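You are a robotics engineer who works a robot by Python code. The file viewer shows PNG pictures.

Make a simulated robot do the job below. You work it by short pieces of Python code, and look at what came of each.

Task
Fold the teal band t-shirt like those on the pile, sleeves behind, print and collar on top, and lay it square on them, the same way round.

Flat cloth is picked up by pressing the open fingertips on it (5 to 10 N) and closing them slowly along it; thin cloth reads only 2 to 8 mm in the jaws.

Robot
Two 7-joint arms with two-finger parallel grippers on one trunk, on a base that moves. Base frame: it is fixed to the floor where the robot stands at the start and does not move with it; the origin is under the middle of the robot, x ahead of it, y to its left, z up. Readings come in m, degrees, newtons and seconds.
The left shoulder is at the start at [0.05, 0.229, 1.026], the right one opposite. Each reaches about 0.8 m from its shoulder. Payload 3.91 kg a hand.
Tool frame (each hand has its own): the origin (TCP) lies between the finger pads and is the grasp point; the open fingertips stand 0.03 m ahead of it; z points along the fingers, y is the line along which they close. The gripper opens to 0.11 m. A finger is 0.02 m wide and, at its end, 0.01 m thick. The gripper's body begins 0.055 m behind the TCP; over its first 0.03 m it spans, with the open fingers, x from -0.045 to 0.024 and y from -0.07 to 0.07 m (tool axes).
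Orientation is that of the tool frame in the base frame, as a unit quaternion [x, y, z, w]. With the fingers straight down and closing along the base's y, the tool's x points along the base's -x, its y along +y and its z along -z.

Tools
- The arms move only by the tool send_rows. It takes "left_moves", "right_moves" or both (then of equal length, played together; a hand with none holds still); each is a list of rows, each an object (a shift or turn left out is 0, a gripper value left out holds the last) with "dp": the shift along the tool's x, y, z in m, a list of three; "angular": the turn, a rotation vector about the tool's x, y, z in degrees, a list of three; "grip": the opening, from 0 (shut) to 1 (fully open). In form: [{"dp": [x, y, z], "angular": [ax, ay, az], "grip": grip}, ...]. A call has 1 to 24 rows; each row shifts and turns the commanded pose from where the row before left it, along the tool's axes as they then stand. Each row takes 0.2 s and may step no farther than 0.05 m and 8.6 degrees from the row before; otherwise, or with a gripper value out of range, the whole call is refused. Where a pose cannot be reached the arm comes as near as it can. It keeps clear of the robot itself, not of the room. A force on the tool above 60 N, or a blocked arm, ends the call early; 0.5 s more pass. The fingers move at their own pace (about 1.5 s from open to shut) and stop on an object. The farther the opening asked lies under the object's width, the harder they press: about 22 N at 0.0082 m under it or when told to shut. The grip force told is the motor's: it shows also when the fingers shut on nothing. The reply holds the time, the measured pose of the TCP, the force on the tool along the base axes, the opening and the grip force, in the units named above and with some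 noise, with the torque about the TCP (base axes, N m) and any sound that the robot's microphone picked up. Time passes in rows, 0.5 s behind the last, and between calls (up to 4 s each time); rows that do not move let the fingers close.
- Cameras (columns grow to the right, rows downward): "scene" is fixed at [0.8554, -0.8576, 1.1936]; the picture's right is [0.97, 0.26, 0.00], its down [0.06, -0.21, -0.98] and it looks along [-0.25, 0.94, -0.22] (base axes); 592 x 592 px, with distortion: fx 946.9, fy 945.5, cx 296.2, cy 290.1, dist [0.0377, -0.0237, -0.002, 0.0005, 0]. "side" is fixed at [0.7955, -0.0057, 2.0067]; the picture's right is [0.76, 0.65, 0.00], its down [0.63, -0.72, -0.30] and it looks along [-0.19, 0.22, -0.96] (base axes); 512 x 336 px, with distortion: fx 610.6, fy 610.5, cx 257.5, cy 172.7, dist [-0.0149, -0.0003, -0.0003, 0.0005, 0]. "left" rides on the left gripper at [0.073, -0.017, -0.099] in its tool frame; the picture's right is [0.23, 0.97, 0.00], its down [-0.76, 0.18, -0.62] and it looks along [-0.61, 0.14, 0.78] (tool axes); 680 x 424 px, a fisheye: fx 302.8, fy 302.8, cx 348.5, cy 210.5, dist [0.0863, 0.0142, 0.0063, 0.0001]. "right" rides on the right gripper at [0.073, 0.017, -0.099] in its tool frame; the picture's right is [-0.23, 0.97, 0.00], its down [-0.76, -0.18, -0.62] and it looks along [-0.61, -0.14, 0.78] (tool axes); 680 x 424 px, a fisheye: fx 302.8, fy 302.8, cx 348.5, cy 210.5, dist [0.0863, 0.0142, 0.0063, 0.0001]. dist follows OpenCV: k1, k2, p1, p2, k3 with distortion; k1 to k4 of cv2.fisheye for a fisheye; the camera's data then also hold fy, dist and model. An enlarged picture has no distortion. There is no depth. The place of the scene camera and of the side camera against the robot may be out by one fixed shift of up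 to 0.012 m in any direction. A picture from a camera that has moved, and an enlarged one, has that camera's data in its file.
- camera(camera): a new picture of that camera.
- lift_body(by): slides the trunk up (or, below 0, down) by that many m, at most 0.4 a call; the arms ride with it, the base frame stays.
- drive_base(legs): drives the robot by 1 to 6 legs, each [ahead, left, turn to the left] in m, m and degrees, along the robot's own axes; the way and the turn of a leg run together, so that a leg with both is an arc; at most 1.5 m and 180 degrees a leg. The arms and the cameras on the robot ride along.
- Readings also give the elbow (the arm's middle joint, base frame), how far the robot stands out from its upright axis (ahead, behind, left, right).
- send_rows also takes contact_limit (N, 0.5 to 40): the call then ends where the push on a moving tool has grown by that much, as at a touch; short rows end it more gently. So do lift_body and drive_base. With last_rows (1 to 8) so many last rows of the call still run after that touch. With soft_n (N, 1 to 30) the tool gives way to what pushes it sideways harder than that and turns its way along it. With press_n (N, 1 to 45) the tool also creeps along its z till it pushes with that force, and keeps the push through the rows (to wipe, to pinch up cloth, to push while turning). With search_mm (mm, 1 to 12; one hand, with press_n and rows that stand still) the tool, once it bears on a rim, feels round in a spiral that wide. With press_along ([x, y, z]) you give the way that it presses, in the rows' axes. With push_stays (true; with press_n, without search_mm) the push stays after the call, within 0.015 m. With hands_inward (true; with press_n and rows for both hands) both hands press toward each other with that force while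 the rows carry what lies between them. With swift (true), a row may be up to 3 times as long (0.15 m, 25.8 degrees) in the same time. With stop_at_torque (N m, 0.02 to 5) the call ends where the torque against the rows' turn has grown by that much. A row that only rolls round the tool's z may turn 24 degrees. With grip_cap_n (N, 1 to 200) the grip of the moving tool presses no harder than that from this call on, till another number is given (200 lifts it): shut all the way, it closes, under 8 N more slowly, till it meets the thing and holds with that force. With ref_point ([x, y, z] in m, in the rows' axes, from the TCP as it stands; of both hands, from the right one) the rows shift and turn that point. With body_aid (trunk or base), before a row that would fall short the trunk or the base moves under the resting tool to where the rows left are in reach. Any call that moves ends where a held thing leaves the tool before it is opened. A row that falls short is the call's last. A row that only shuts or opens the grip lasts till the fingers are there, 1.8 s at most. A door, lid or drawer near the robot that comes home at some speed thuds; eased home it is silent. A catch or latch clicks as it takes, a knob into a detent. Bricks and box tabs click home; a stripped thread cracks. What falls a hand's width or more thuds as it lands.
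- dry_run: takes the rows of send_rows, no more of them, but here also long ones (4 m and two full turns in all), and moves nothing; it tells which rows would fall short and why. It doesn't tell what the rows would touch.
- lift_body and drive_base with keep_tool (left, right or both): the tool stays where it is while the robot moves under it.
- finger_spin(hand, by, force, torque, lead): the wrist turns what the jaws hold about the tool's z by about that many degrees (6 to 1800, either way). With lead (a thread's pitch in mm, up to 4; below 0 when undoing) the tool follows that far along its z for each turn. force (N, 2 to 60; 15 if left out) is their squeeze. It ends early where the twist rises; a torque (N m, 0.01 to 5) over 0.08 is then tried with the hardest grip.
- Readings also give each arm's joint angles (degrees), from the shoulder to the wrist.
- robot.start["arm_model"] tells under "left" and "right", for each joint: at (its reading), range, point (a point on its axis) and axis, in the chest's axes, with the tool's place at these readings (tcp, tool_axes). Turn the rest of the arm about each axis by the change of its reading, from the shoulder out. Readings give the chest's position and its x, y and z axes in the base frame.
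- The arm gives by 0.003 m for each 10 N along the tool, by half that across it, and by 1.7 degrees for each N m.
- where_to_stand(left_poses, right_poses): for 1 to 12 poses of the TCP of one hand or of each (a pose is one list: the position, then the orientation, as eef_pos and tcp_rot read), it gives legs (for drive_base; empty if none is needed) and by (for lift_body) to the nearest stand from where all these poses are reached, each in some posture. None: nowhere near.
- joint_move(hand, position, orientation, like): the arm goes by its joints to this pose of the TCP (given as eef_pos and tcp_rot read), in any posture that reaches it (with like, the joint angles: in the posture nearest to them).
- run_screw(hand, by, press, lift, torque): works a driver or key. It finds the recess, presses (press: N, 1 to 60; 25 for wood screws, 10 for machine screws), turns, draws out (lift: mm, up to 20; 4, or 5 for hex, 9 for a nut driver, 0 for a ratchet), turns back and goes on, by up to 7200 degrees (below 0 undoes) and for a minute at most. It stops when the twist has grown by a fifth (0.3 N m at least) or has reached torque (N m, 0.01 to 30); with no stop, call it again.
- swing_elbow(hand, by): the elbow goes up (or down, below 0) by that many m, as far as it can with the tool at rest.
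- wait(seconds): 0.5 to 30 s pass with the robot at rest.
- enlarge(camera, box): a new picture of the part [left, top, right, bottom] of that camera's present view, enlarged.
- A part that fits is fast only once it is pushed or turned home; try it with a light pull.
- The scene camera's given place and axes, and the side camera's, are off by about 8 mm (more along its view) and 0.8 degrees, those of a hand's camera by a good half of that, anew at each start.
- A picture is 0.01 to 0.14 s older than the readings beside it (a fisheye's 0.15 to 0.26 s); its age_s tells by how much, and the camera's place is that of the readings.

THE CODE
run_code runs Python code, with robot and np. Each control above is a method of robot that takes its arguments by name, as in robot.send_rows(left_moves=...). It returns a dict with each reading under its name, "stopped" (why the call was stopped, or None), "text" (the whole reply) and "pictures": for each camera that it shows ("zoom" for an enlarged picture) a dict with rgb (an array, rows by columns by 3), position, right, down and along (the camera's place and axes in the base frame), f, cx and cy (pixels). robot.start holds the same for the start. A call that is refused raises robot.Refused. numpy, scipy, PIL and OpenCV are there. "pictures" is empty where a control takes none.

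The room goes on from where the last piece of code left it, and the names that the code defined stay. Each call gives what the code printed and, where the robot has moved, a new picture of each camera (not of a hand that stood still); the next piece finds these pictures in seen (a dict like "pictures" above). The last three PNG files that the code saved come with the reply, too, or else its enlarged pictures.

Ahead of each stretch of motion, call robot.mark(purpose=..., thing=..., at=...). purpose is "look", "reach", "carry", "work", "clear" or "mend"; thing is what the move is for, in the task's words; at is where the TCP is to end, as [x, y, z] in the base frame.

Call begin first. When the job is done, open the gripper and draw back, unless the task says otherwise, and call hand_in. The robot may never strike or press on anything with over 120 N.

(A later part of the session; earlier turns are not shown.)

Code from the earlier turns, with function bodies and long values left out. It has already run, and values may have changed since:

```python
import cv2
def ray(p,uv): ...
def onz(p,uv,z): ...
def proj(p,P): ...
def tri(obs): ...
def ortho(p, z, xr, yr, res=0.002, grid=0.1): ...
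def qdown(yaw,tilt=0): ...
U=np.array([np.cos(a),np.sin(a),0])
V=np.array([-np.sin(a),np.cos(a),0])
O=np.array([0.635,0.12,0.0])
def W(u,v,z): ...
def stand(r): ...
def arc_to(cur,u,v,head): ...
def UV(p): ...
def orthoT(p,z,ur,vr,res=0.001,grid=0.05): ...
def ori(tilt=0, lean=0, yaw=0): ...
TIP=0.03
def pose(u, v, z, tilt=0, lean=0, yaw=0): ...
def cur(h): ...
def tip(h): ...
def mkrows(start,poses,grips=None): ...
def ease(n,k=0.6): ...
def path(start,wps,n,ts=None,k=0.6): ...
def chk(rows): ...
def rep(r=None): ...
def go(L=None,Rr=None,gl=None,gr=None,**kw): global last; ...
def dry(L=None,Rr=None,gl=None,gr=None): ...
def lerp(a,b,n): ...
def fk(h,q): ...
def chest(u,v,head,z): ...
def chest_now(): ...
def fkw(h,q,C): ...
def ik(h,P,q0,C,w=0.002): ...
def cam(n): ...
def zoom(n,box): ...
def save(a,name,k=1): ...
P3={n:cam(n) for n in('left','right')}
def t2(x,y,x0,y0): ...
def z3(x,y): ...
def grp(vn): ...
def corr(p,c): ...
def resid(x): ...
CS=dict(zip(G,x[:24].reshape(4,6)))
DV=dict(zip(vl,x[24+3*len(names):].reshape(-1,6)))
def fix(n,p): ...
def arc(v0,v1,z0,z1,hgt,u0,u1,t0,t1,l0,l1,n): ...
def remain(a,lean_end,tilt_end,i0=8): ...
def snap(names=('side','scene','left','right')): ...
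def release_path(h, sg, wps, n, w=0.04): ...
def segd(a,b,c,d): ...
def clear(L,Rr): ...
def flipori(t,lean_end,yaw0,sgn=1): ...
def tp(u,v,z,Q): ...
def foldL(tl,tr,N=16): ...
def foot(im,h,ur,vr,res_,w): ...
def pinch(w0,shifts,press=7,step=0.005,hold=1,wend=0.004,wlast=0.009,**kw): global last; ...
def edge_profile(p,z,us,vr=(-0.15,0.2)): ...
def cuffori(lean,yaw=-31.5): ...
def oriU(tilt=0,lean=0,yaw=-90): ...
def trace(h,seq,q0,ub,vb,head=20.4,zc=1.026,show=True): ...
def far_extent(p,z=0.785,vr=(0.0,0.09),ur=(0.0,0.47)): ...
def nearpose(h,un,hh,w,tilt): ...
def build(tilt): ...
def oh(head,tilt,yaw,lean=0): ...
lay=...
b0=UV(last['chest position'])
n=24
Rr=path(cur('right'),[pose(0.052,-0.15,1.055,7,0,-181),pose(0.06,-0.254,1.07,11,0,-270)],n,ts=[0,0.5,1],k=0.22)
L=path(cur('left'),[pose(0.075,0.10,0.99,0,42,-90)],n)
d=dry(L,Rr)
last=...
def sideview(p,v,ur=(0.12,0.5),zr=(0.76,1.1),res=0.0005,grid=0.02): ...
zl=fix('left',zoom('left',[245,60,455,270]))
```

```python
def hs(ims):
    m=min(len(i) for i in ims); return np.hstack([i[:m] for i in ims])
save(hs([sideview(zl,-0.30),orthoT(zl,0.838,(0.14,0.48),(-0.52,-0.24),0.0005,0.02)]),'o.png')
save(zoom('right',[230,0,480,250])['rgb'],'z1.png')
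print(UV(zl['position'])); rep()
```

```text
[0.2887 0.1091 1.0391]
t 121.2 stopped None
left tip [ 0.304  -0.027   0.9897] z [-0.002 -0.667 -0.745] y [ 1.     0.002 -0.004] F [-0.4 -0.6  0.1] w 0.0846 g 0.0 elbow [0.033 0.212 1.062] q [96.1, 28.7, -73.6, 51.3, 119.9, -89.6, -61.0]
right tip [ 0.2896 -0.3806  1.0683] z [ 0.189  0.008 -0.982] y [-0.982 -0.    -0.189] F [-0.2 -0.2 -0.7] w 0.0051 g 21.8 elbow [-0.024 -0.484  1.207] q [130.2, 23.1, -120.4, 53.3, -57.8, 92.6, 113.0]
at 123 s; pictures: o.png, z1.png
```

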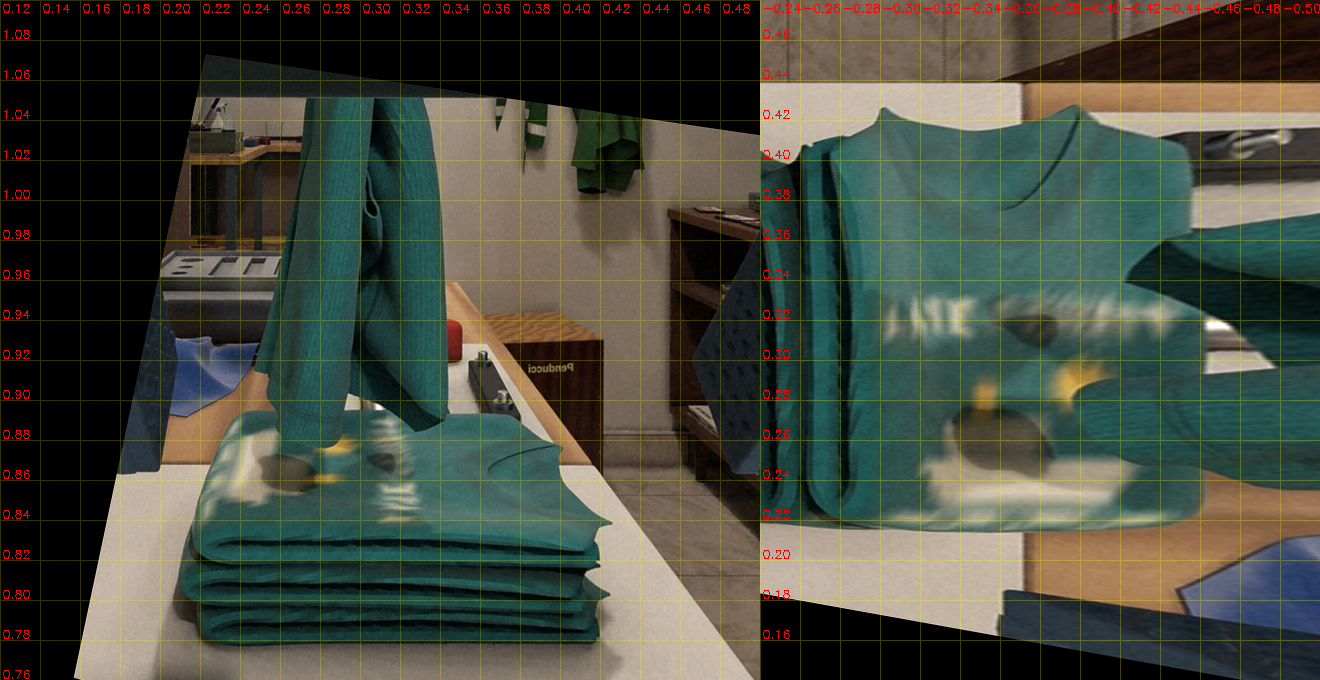

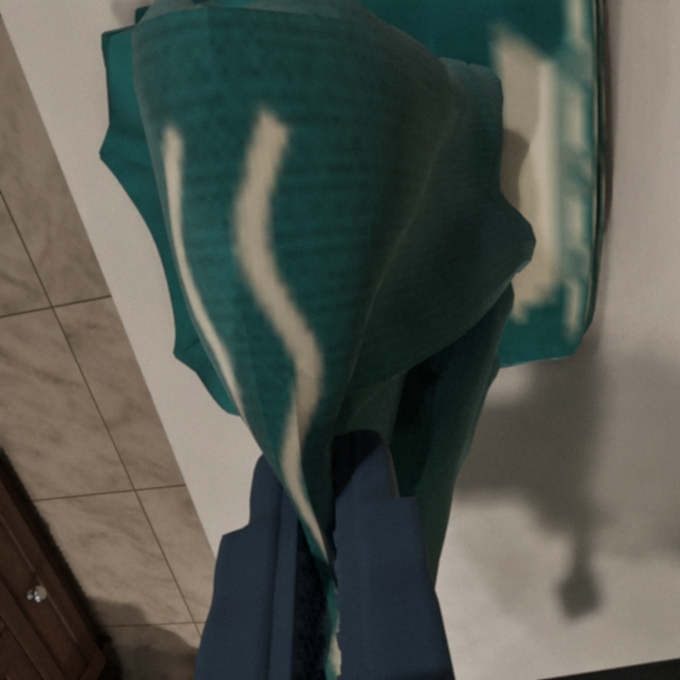

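```python
pr=fix('right',cam('right'))
save(hs([orthoT(pr,0.837,(0.14,0.48),(-0.52,-0.24),0.0005,0.02),orthoT(corr(P3['right'],CS['right']+DV['r3']),0.837,(0.14,0.48),(-0.52,-0.24),0.0005,0.02)]),'o.png')
zr=fix('right',zoom('right',[230,0,480,250]))
# the pile's left collar tip, right collar tip
print(UV(tri([(zl,(513,273)),(zr,(174,355))])[0]),tri([(zl,(513,273)),(zr,(174,355))])[1])
print(UV(tri([(zl,(456,334)),(zr,(100,155))])[0]),tri([(zl,(456,334)),(zr,(100,155))])[1])
```

```text
[ 0.4383 -0.3309  0.8239] [0.0014, 0.0014]
[ 0.439  -0.4335  0.8244] [0.0009, 0.0009]
at 123 s; pictures: o.png
```

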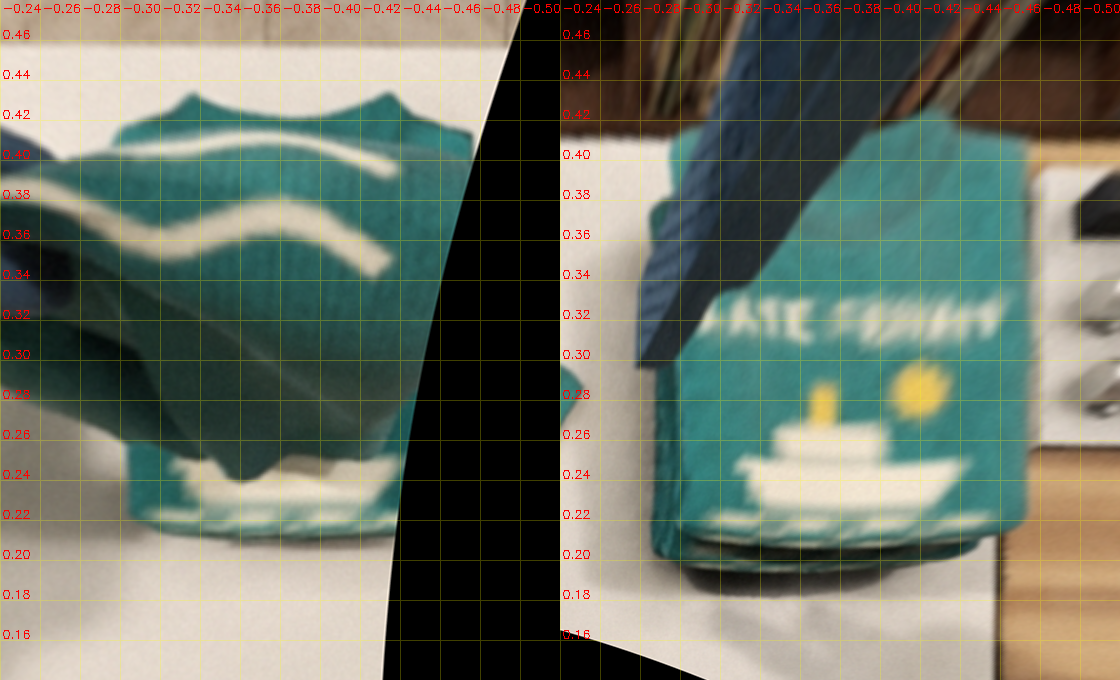

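```python
VP=-0.3845
pre=path(cur('right'),[pose(0.39,VP,1.062,27,0,-270),pose(0.442,VP,1.043,38,0,-270)],12)
layw=[(0.438,1.005,39),(0.395,0.988,41),(0.338,0.954,46),(0.297,0.914,52),(0.268,0.878,58),(0.249,0.858,62)]
d=dry(None,pre+[pose(u,VP,z,t,0,-270) for u,z,t in layw]+[pose(0.2,VP,0.875,55,0,-270),pose(0.17,VP,0.96,35,0,-270)])
if 'every row' in d['text']:
    res=go(None,pre)
    robot.wait(seconds=0.5)
    zl=fix('left',zoom('left',[270,60,490,280]))
    save(sideview(zl,-0.31,ur=(0.16,0.56)),'o.png',1.3)
```

```text
every row is in reach
t 126.8 stopped None
left tip [ 0.3043 -0.0272  0.9897] z [-0.002 -0.667 -0.745] y [ 1.     0.002 -0.004] F [-0.5 -0.5  0.2] w 0.0846 g 0.0 elbow [0.033 0.211 1.062] q [96.1, 28.7, -73.6, 51.2, 119.9, -89.6, -61.0]
right tip [ 0.441  -0.384   1.0425] z [ 0.615  0.005 -0.789] y [-0.789 -0.003 -0.615] F [ 0.2 -0.4 -0.3] w 0.0051 g 22.7 elbow [ 0.019 -0.452  1.159] q [118.0, 16.9, -119.8, 38.4, -68.5, 62.4, 108.0]
  > right joints allow a turn about the tool's z of: [70.0, -280.0]
at 127 s; pictures: scene, right, side, o.png
```

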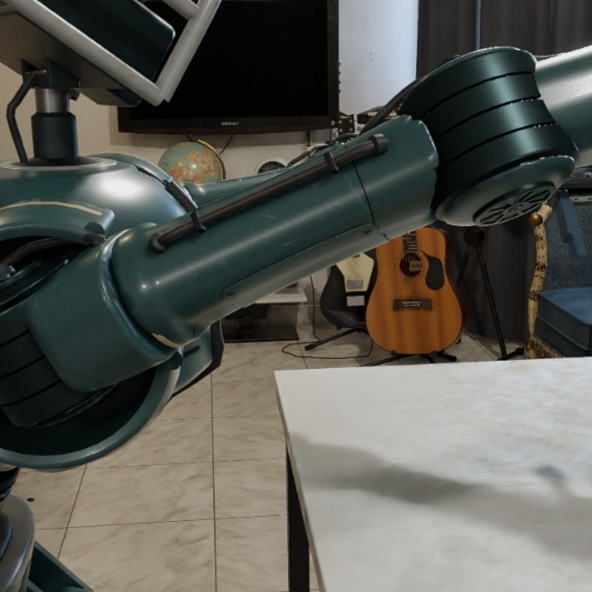

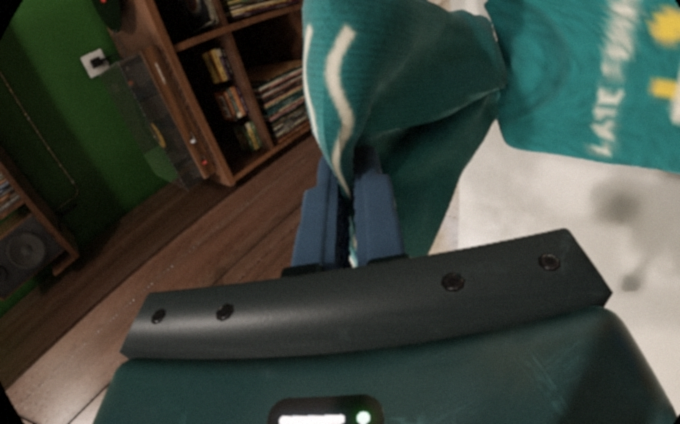

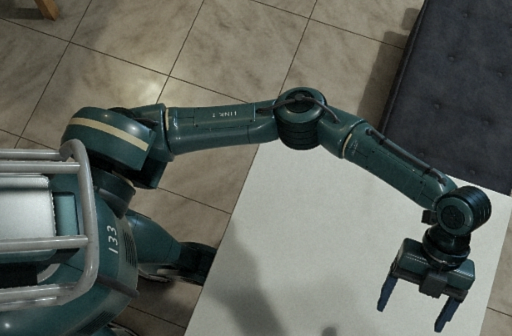

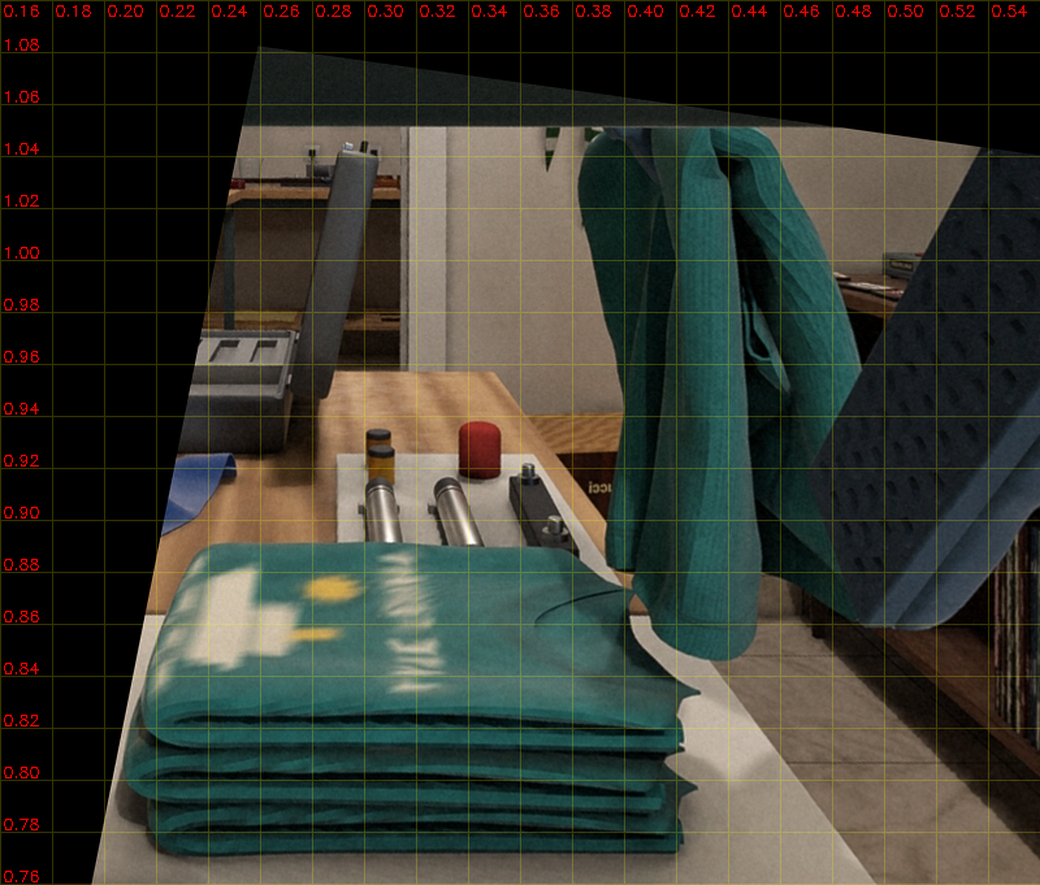

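```python
w1=[(0.459,1.035,43),(0.459,1.011,44),(0.43,1.003,44),(0.39,0.992,45),(0.335,0.960,48)]
Rr=path(cur('right'),[pose(u,VP,z,t,0,-270) for u,z,t in w1],16,k=0.5)
d=dry(None,Rr)
if 'every row' in d['text']:
    res=go(None,Rr)
    zl=fix('left',zoom('left',[255,55,475,275]))
    save(sideview(zl,-0.31,ur=(0.16,0.52),zr=(0.76,1.05)),'o.png',1.5)
```

```text
every row is in reach
t 132.1 stopped None
left tip [ 0.3043 -0.0272  0.9896] z [-0.002 -0.667 -0.745] y [ 1.     0.002 -0.004] F [-0.5 -0.4 -0.3] w 0.0846 g 0.1 elbow [0.034 0.212 1.062] q [96.0, 28.7, -73.6, 51.3, 119.9, -89.6, -61.0]
right tip [ 0.336  -0.3847  0.9599] z [ 0.743 -0.007 -0.669] y [-0.669 -0.002 -0.743] F [ 0.5 -0.3 -0.5] w 0.0051 g 21.9 elbow [-0.052 -0.581  1.148] q [123.4, 43.7, -121.3, 97.6, -109.8, 51.5, 153.4]
  > right joints allow a turn about the tool's z of: [20.0, -330.0]
at 132 s; pictures: scene, right, side, o.png
```

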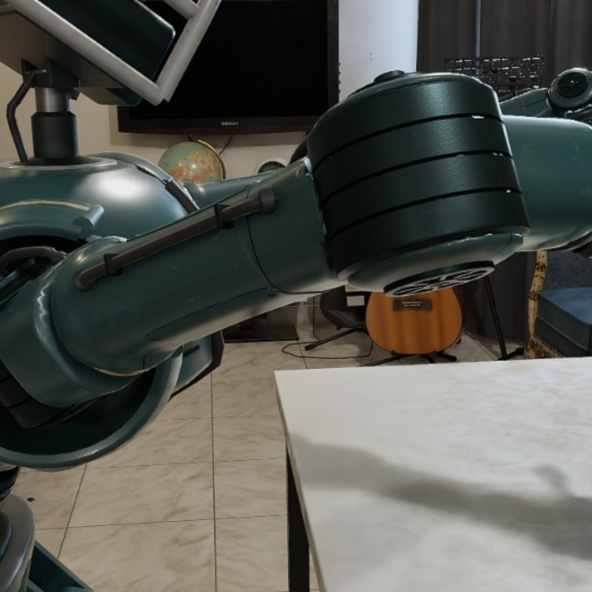

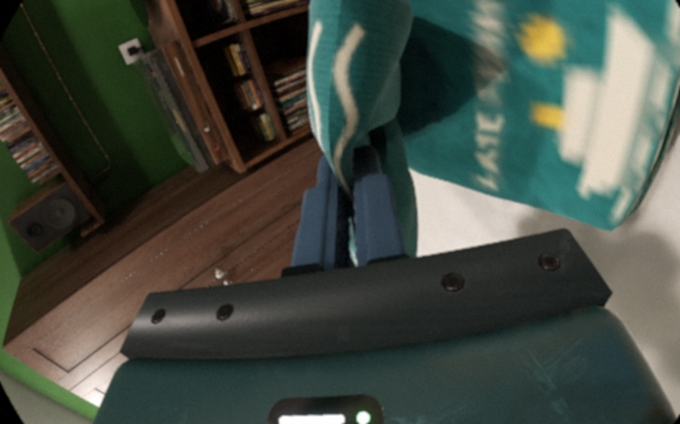

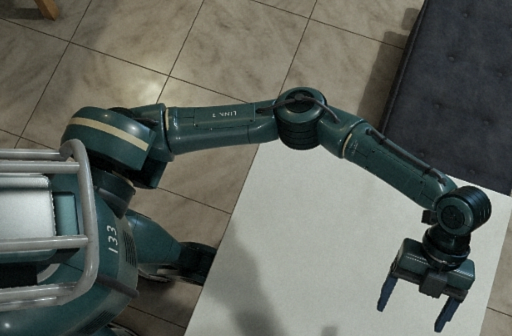

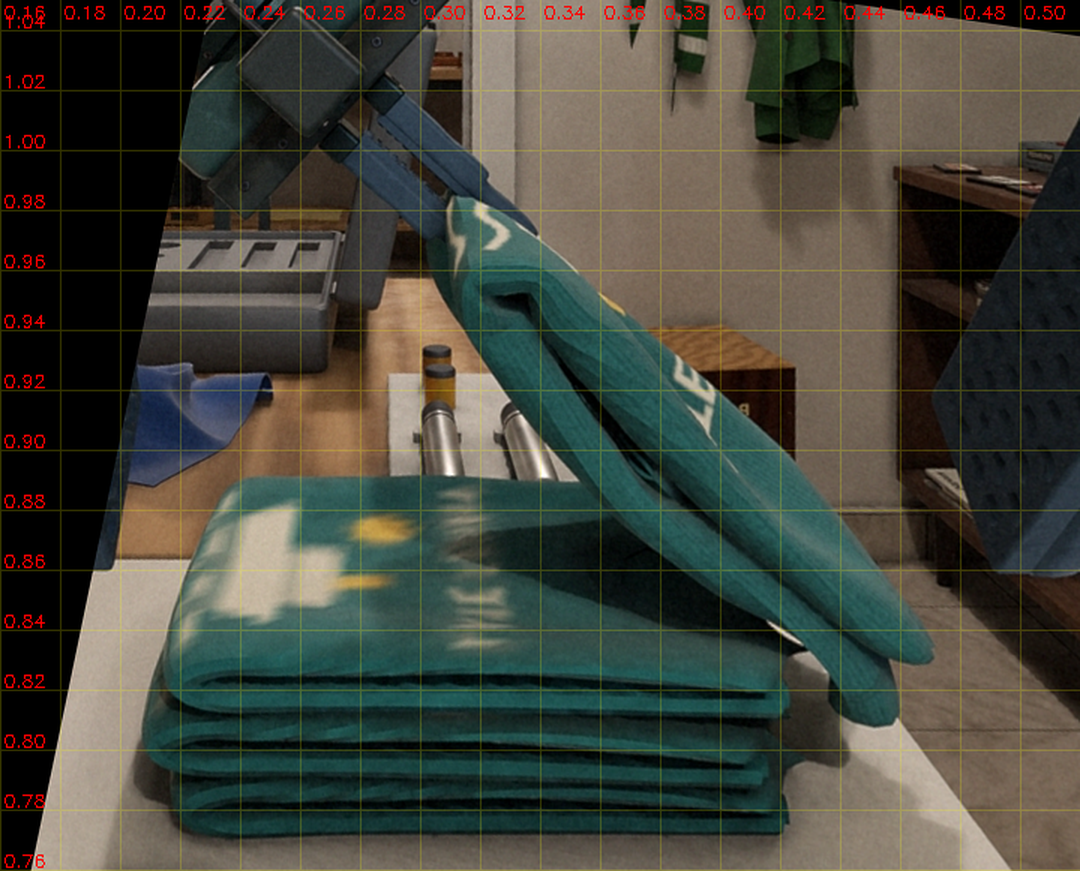

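```python
w2=[(0.295,0.919,53),(0.267,0.882,59),(0.250,0.860,63)]
Rr=path(cur('right'),[pose(u,VP,z,t,0,-270) for u,z,t in w2],13,k=0.7)
d=dry(None,Rr+[pose(0.2,VP,0.875,55,0,-270)])
if 'every row' in d['text']:
    res=go(None,Rr)
    zl=fix('left',zoom('left',[245,55,445,235]))
    save(hs([sideview(zl,-0.30,ur=(0.16,0.48),zr=(0.76,1.04),res=0.0004),orthoT(zl,0.853,(0.18,0.46),(-0.52,-0.24),0.0004,0.02)]),'o.png')
```

```text
every row is in reach
t 135.9 stopped None
left tip [ 0.3044 -0.0272  0.9896] z [ 0.    -0.667 -0.745] y [ 1.     0.003 -0.002] F [ 0.1 -0.6  0. ] w 0.0846 g 0.1 elbow [0.034 0.212 1.063] q [96.4, 28.7, -74.1, 51.2, 120.3, -89.4, -61.1]
right tip [ 0.2506 -0.385   0.8601] z [ 0.893  0.001 -0.45 ] y [-0.45   0.001 -0.893] F [ 0.9 -0.2  0.1] w 0.0051 g 22.4 elbow [-0.097 -0.643  0.991] q [77.6, 62.5, -89.9, 125.9, -163.8, 63.8, 172.6]
  > right joints allow a turn about the tool's z of: [10.0, -360.0]
at 136 s; pictures: scene, right, side, o.png
```

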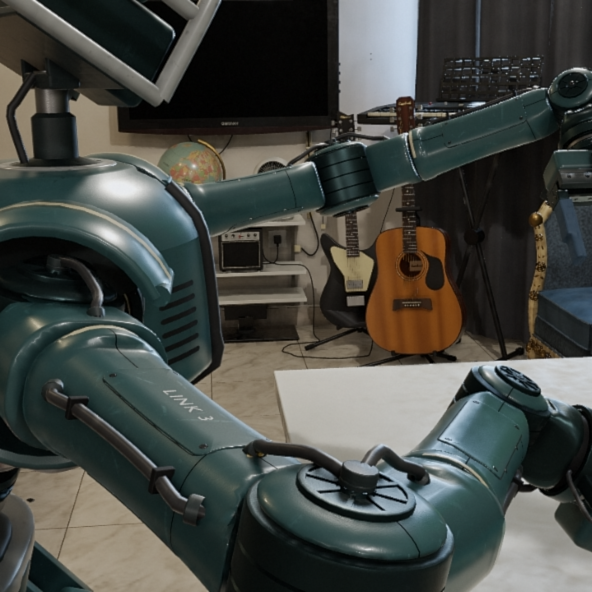

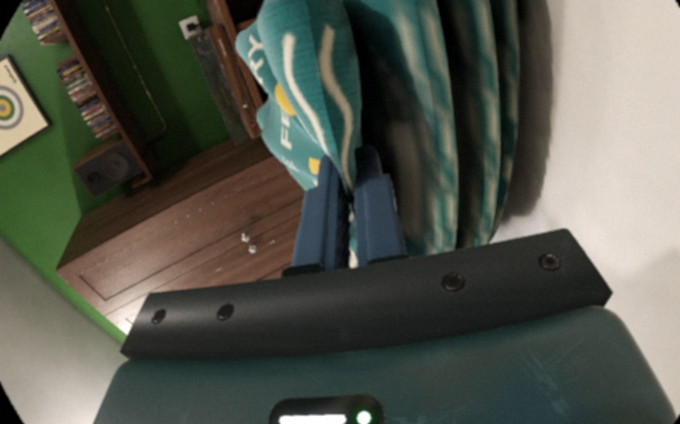

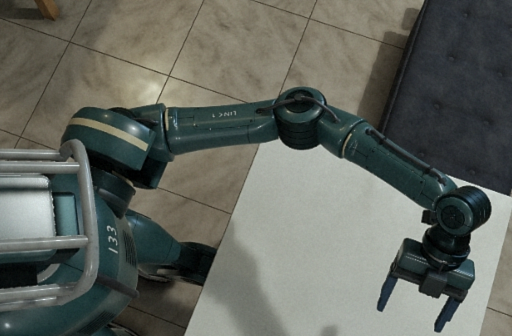

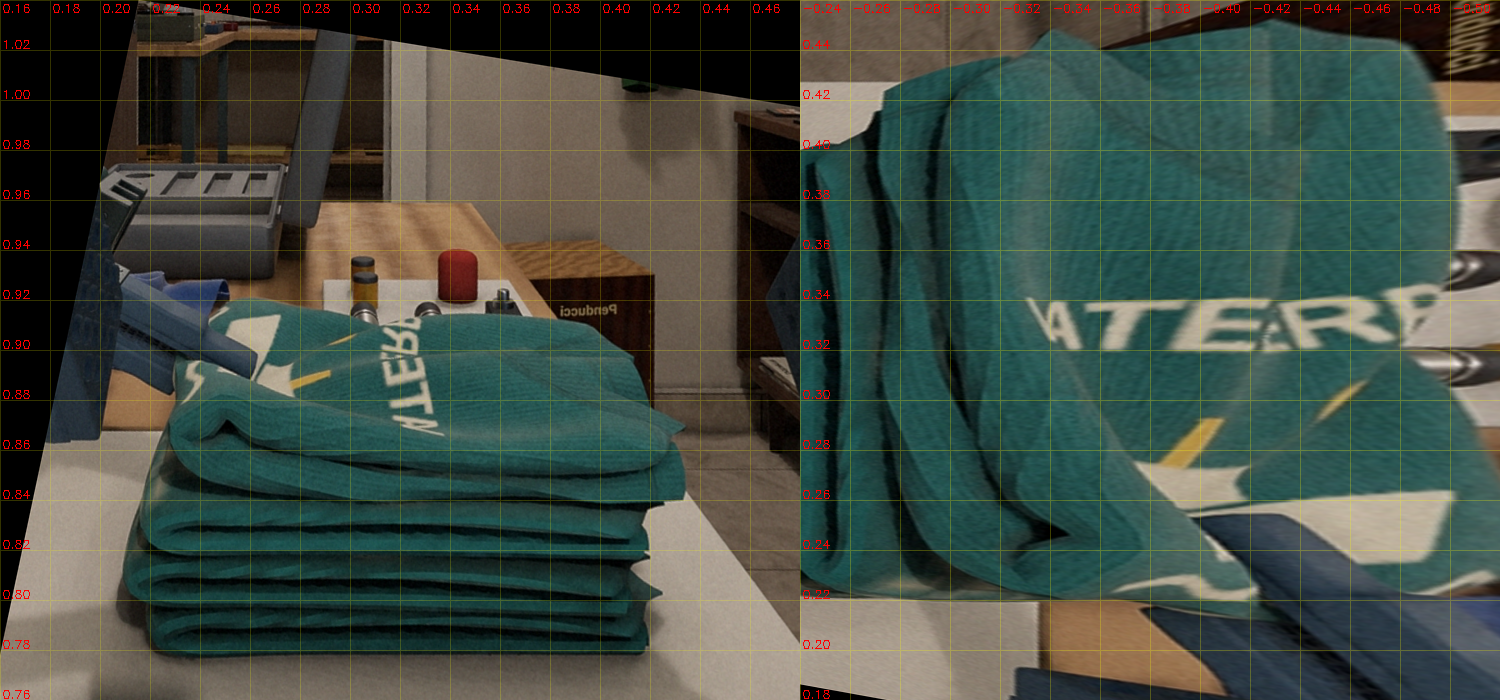

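```python
def lowpose(u,z,w,tilt):
    # (u,z): the lower finger's pad at its tip
    Q=ori(tilt,0,-270); return W(u,VP,z)+Q.apply([0,-w/2,-TIP]),Q
pull=[pose(0.2475,VP,0.859,61,0,-270),pose(0.2445,VP,0.858,59,0,-270),pose(0.2425,VP,0.8575,57,0,-270)]
out=[(0.241,0.8555,0.014,56),(0.240,0.8555,0.024,55),(0.236,0.8555,0.030,54),(0.228,0.8555,0.032,52),(0.218,0.856,0.032,50),(0.207,0.857,0.032,48),(0.196,0.859,0.032,46),(0.186,0.864,0.034,44),(0.178,0.876,0.04,41)]
rel=[lowpose(*x) for x in out]; g=[x[2]/0.11 for x in out]
up=path(rel[-1],[pose(0.19,-0.37,0.96,28,0,-258),pose(0.25,-0.33,1.05,12,0,-232)],12,k=0.4); g+=list(np.linspace(0.04,0.11,13)[1:]/0.11)
print(chk(mkrows(cur('right'),pull+rel+up)))
C=chest_now(); q=last['right_joint angles']
for P in (pull+rel+up)[::2]:
    q,e,a,pts=ik('right',P,q,C); print(q.round(),round(e,4),round(a,1),'elb',UV(pts[3]).round(2))
d=dry(None,pull+rel+up)
```

```text
(np.float64(0.019), np.float64(4.89))
[  75.   62.  -85.  126. -160.   65.  169.] 0.0 0.0 elb [-0.1  -0.64  0.99]
[  77.   62.  -85.  126. -154.   66.  166.] 0.0 0.0 elb [-0.1  -0.64  0.99]
[  79.   61.  -84.  124. -148.   67.  163.] 0.0 0.0 elb [-0.09 -0.64  1.  ]
[  80.   62.  -84.  125. -143.   69.  161.] 0.0 0.0 elb [-0.09 -0.64  1.  ]
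[  82.   63.  -83.  127. -137.   72.  160.] 0.0 0.0 elb [-0.1  -0.64  1.01]
[  84.   64.  -82.  129. -130.   76.  159.] 0.0 0.0 elb [-0.1  -0.65  1.01]
[  89.   62.  -79.  127. -119.   81.  153.] 0.0 0.0 elb [-0.09 -0.64  1.03]
[  94.   59.  -77.  122. -109.   87.  145.] 0.0 0.0 elb [-0.08 -0.63  1.04]
[  99.   53.  -75.  114. -100.   94.  136.] 0.0 0.0 elb [-0.06 -0.61  1.06]
[102.  47. -74. 104. -94.  99. 124.] 0.0 0.0 elb [-0.04 -0.59  1.08]
[106.  40. -74.  91. -91. 104. 112.] 0.0 0.0 elb [-0.01 -0.56  1.1 ]
[108.  32. -75.  78. -89. 108. 100.] 0.0 0.0 elb [ 0.   -0.53  1.12]
every row is in reach
at 136 s; pictures: scene, side
```

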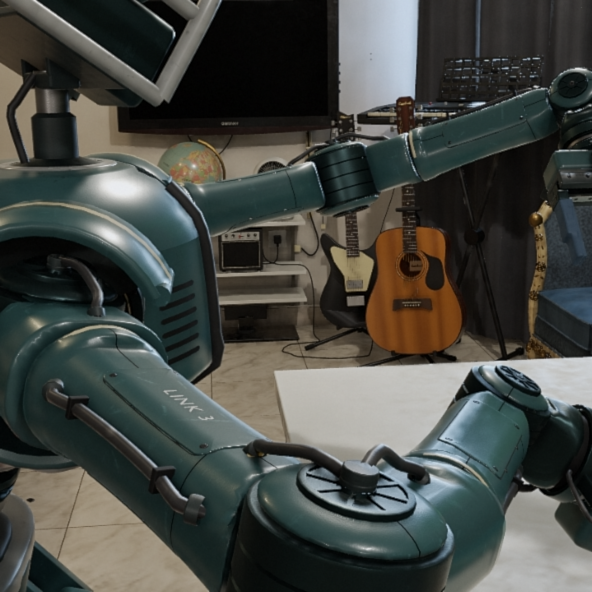

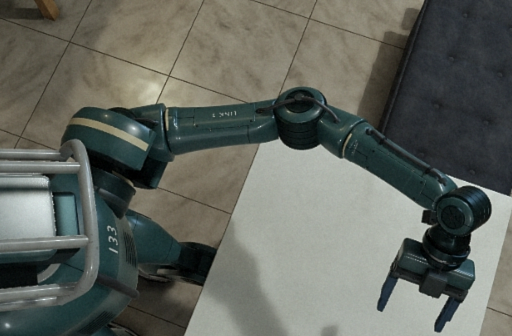

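```python
up=path(rel[-1],[pose(0.18,-0.40,0.95,30,0,-270),pose(0.265,-0.45,1.04,13,0,-270)],12,k=0.4)
g=[0.0]*3+[x[2]/0.11 for x in out]+list(np.linspace(0.04,0.11,13)[1:]/0.11)
allp=pull+rel+up; print(len(allp),len(g),chk(mkrows(cur('right'),allp)))
d=dry(None,allp)
if 'every row' in d['text']:
    res=go(None,pull)
    robot.mark(purpose='clear',thing='folded teal t-shirt on the pile',at=[float(x) for x in up[-1][0]])
    res=go(None,rel+up,None,g[3:])
    zl=fix('left',zoom('left',[245,55,445,235]))
    save(sideview(zl,-0.30,ur=(0.16,0.48),zr=(0.76,0.96),res=0.0003),'o.png')
    pr=fix('right',cam('right')); save(orthoT(pr,0.862,(0.16,0.48),(-0.53,-0.24),0.0004,0.02),'z1.png')
```

```text
24 24 (np.float64(0.0217), np.float64(3.0))
every row is in reach
t 137.1 stopped None
left tip [ 0.3043 -0.0272  0.9897] z [-0.001 -0.666 -0.746] y [ 1.     0.002 -0.003] F [-0.1 -0.8 -0.1] w 0.0846 g 0.0 elbow [0.033 0.212 1.063] q [96.3, 28.8, -74.1, 51.3, 120.3, -89.3, -61.1]
right tip [ 0.2416 -0.3836  0.858 ] z [ 0.84   0.001 -0.543] y [-0.543  0.002 -0.84 ] F [ 0.9 -0.1  0.5] w 0.0051 g 22.2 elbow [-0.097 -0.643  0.99 ] q [76.0, 62.1, -84.4, 126.0, -153.8, 66.5, 166.2]
  > right joints allow a turn about the tool's z of: [50.0, -360.0]
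t 141.7 stopped None
left tip [ 0.3043 -0.0274  0.9898] z [-0.001 -0.666 -0.746] y [ 1.     0.002 -0.003] F [-0.  -0.6 -0.2] w 0.0846 g 0.0 elbow [0.034 0.212 1.063] q [96.3, 28.7, -74.1, 51.3, 120.3, -89.4, -61.1]
right tip [ 0.2654 -0.4501  1.0396] z [ 0.219  0.002 -0.976] y [-0.976 -0.001 -0.219] F [-0.1  0.1  0.1] w 0.1099 g 0.1 elbow [-0.022 -0.566  1.114] q [109.8, 40.7, -79.0, 68.4, -90.4, 106.4, 117.5]
  > right joints allow a turn about the tool's z of: [50.0, -290.0]
at 142 s; pictures: scene, right, side, o.png, z1.png
```

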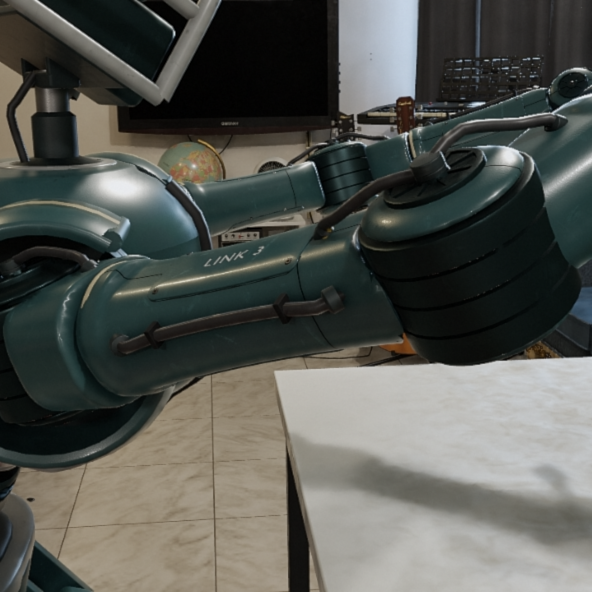

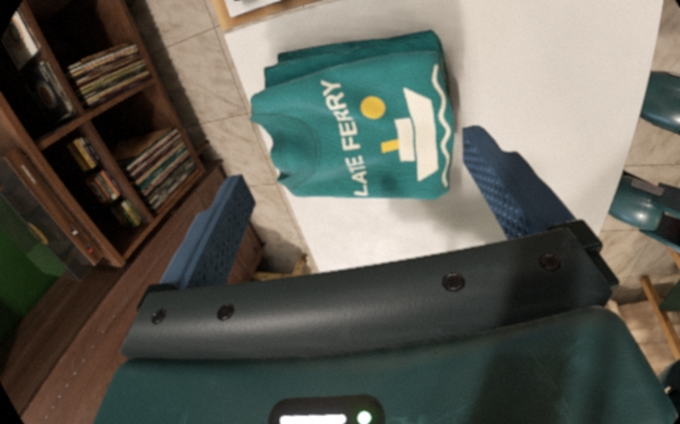

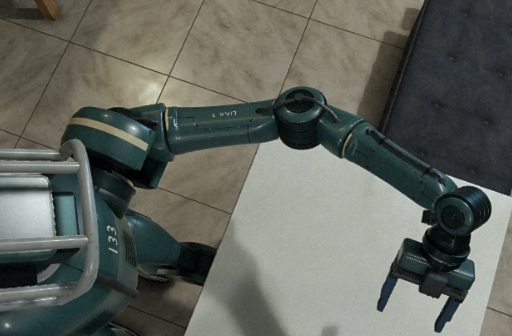

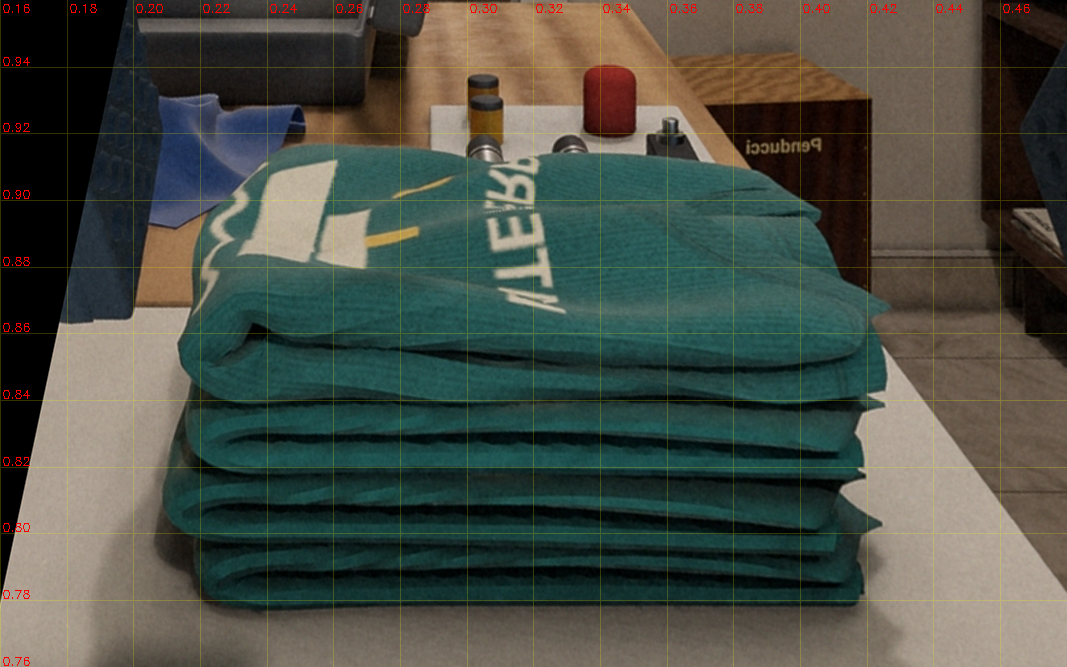

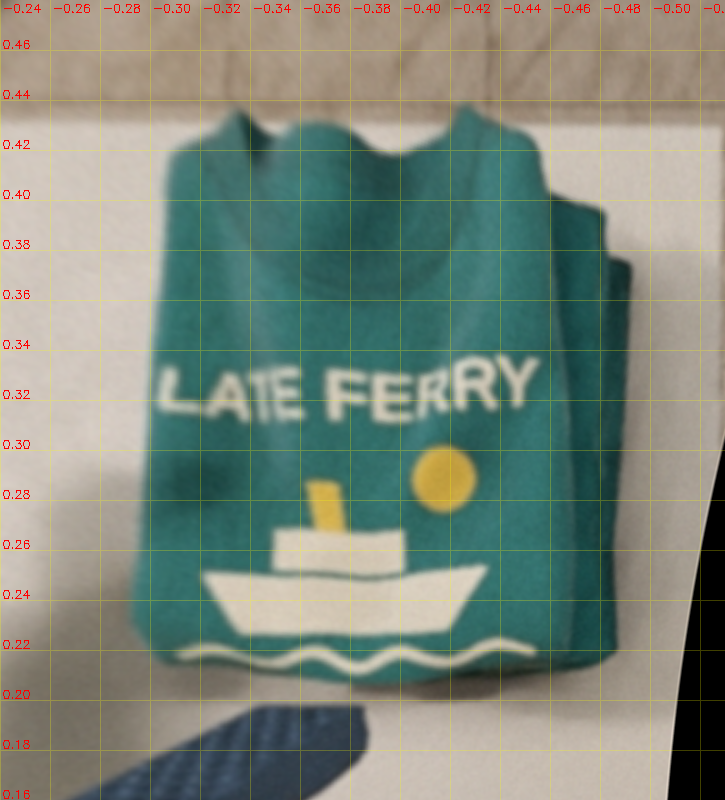

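```python
zr=fix('right',zoom('right',[240,15,470,215])); zl=fix('left',zoom('left',[260,60,420,185]))
save(zr['rgb'],'z1.png',1.6); save(zl['rgb'],'z2.png',1.6); print(zr['rgb'].shape,zl['rgb'].shape)
```

```text
(680, 680, 3) (680, 680, 3)
at 142 s; pictures: z1.png, z2.png
```

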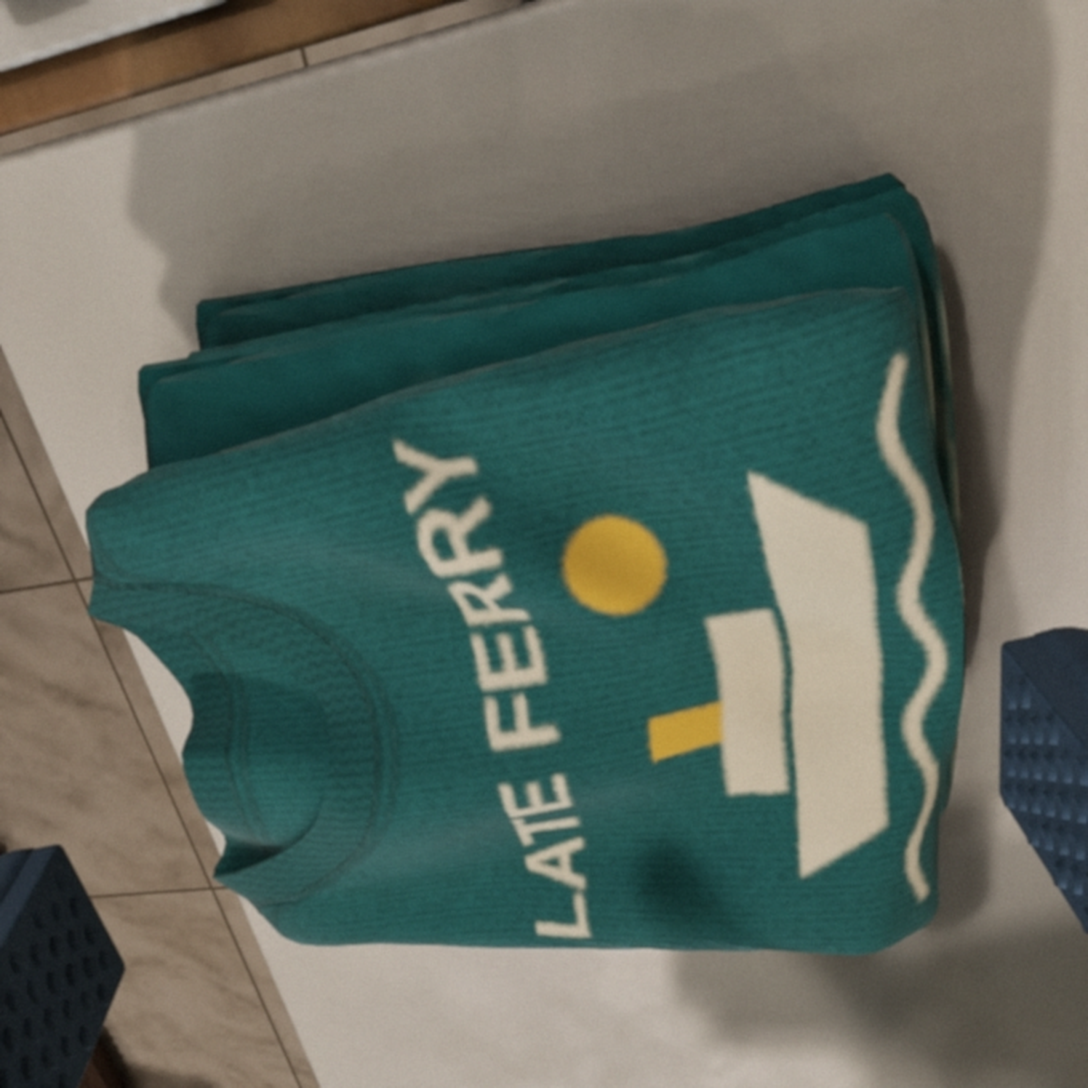

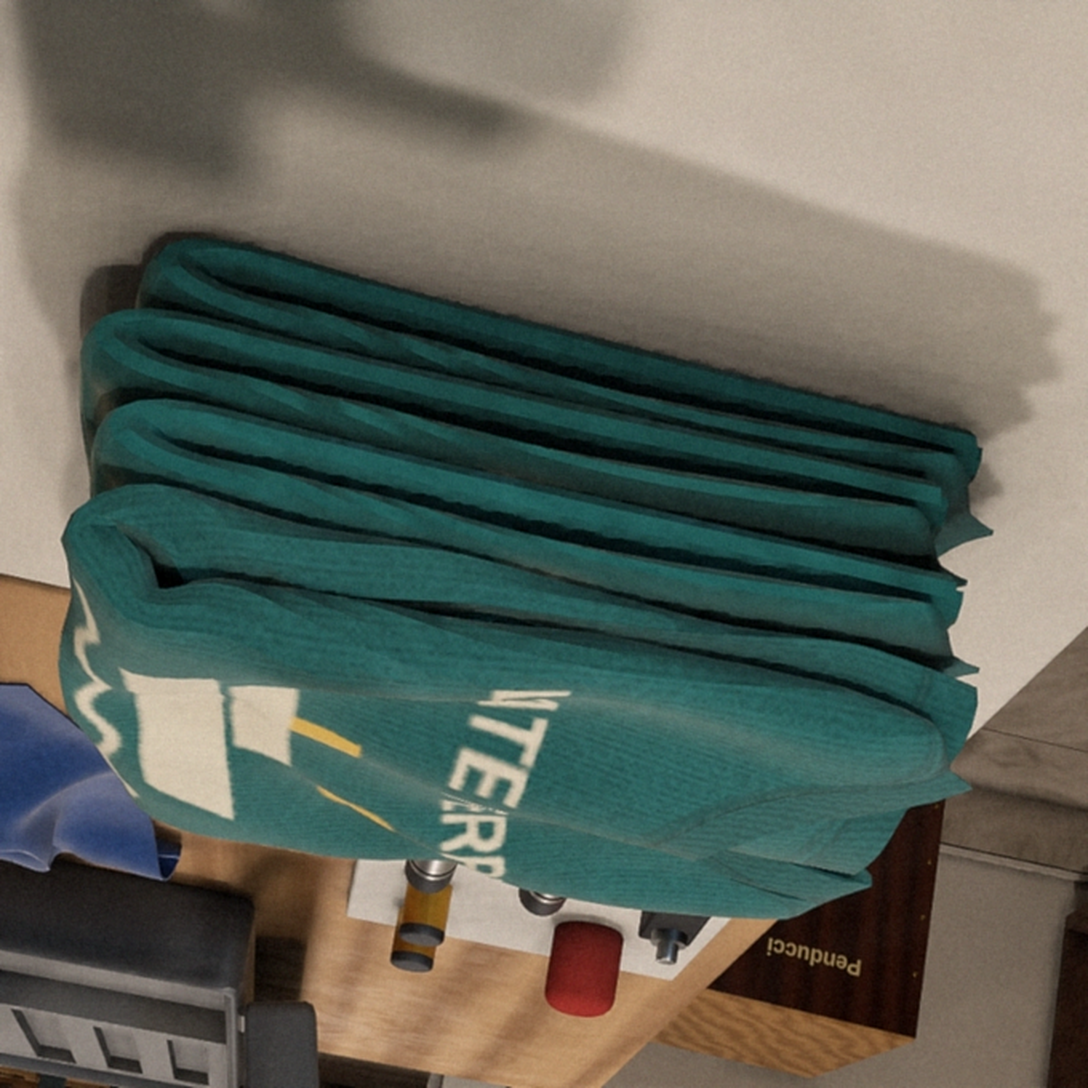

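```python
k=1.6
pairs={'collar tip L':((214,879),(969,789)),'collar tip R':((90,610),(872,880)),'hull top L':((801,877),(218,680)),'hull bot L':((888,823),(122,672)),'hull top R':((749,472),(233,819)),'hull bot R':((866,526),(145,780)),'funnel top L':((653,762),(361,745)),'L base':((590,936),(492,690)),'L top':((537,936),(570,691)),'T top':((510,850),(555,712)),'cabin top L':((727,795),(296,688)),'neck front':((378,740),(672,835))}
for n_,(a,b) in pairs.items():
    X,e=tri([(zr,np.array(a)/k),(zl,np.array(b)/k)]); print(n_,UV(X),e)
for n_,px,z in(('under: far R corner',(140,368),0.828),('under: near R corner',(890,215),0.832),('ours near R',(900,290),0.858),('ours far R',(95,500),0.858),('ours near L',(930,925),0.858),('ours far L',(285,938),0.858),('ours mid R',(480,365),0.855),('ours mid L',(560,948),0.858),('ours fold mid',(965,620),0.853)):
    print(n_,UV(onz(zr,np.array(px)/k,z)))
```

```text
collar tip L [ 0.4383 -0.3306  0.8566] [0.0014, 0.0014]
collar tip R [ 0.4425 -0.4228  0.853 ] [0.0011, 0.0011]
hull top L [ 0.2495 -0.3263  0.8713] [0.0003, 0.0003]
hull bot L [ 0.2258 -0.3404  0.869 ] [0.0003, 0.0003]
hull top R [ 0.2521 -0.4363  0.8697] [0.0, 0.0]
hull bot R [ 0.2274 -0.42    0.8687] [0.0001, 0.0001]
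funnel top L [ 0.2854 -0.3635  0.8661] [0.0004, 0.0004]
L base [ 0.3132 -0.3068  0.8674] [0.0008, 0.0008]
L top [ 0.3309 -0.3055  0.8642] [0.0009, 0.0009]
T top [ 0.3326 -0.3345  0.8587] [0.0025, 0.0025]
cabin top L [ 0.2674 -0.3481  0.8607] [0.0006, 0.0006]
neck front [ 0.3674 -0.3774  0.8657] [0.0043, 0.0043]
under: far R corner [ 0.4143 -0.4764  0.828 ]
under: near R corner [ 0.2199 -0.4746  0.832 ]
ours near R [ 0.2185 -0.4646  0.858 ]
ours far R [ 0.4242 -0.4528  0.858 ]
ours near L [ 0.2153 -0.2975  0.858 ]
ours far L [ 0.4223 -0.3053  0.858 ]
ours mid R [ 0.3126 -0.4659  0.855 ]
ours mid L [ 0.3276 -0.2955  0.858 ]
ours fold mid [ 0.2054 -0.3875  0.853 ]
at 142 s; pictures: none, as the robot has not moved
```

```python
a=cam('left')['rgb'].astype(float)
res=robot.wait(seconds=2); last={**last,**res}; rep(res)
pl=cam('left'); b=pl['rgb'].astype(float)
print(np.abs(cv2.GaussianBlur(a-b,(0,0),1.5))[70:175,265:415].max())
save(np.vstack([pl['rgb'],cam('right')['rgb']]),'o.png')
```

```text
t 143.7 stopped None
left tip [ 0.3044 -0.0271  0.9897] z [-0.001 -0.666 -0.746] y [ 1.     0.002 -0.003] F [-0.2 -0.7 -0.2] w 0.0846 g 0.0 elbow [0.033 0.212 1.063] q [96.3, 28.7, -74.1, 51.3, 120.3, -89.4, -61.1]
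right tip [ 0.2654 -0.4498  1.0395] z [ 0.222  0.002 -0.975] y [-0.975 -0.    -0.222] F [-0.2  0.1  0. ] w 0.1099 g 0.2 elbow [-0.022 -0.566  1.114] q [109.8, 40.8, -79.0, 68.6, -90.5, 106.3, 117.6]
38.100870362398226
at 144 s; pictures: scene, side, o.png
```

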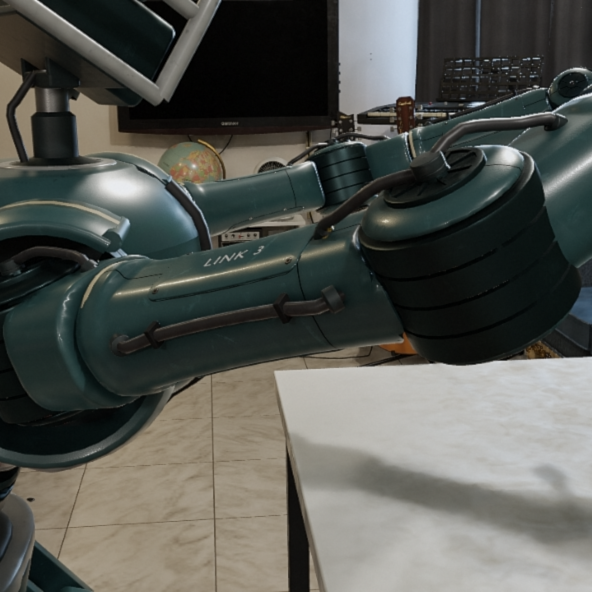

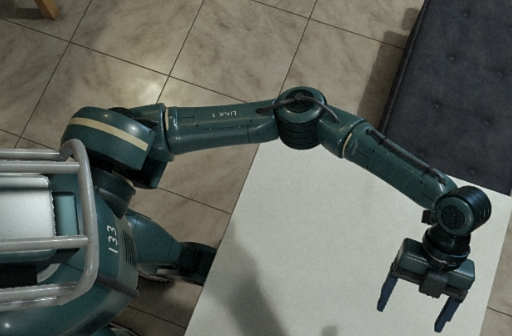

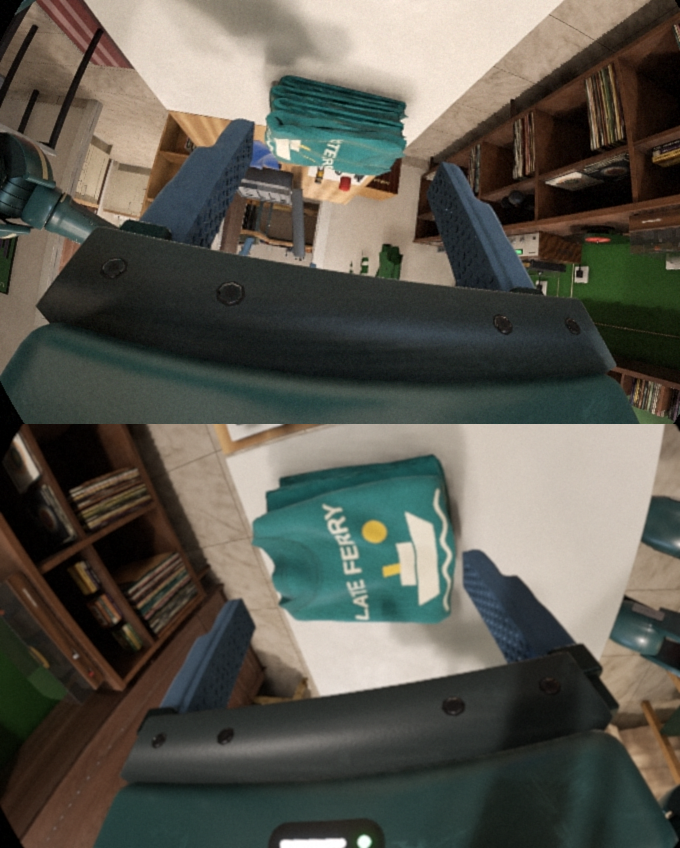

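```python
zr2=fix('right',zoom('right',[240,15,470,215]))
A=orthoT(zr,0.862,(0.18,0.46),(-0.51,-0.27),0.0004,0); B=orthoT(zr2,0.862,(0.18,0.46),(-0.51,-0.27),0.0004,0)
ga,gb=[cv2.cvtColor(i,cv2.COLOR_RGB2GRAY) for i in(A,B)]
pt=cv2.goodFeaturesToTrack(ga,80,0.03,12); p2,st,_=cv2.calcOpticalFlowPyrLK(ga,gb,pt,None)
dd=np.linalg.norm((p2-pt)[st[:,0]==1][:,0],axis=1)*0.4
print('shift mm: median',np.median(dd).round(2),'max',dd.max().round(2),len(dd))
save(np.hstack([A,B]),'o.png')
```

```text
shift mm: median 1.18 max 2.69 49
at 144 s; pictures: o.png
```

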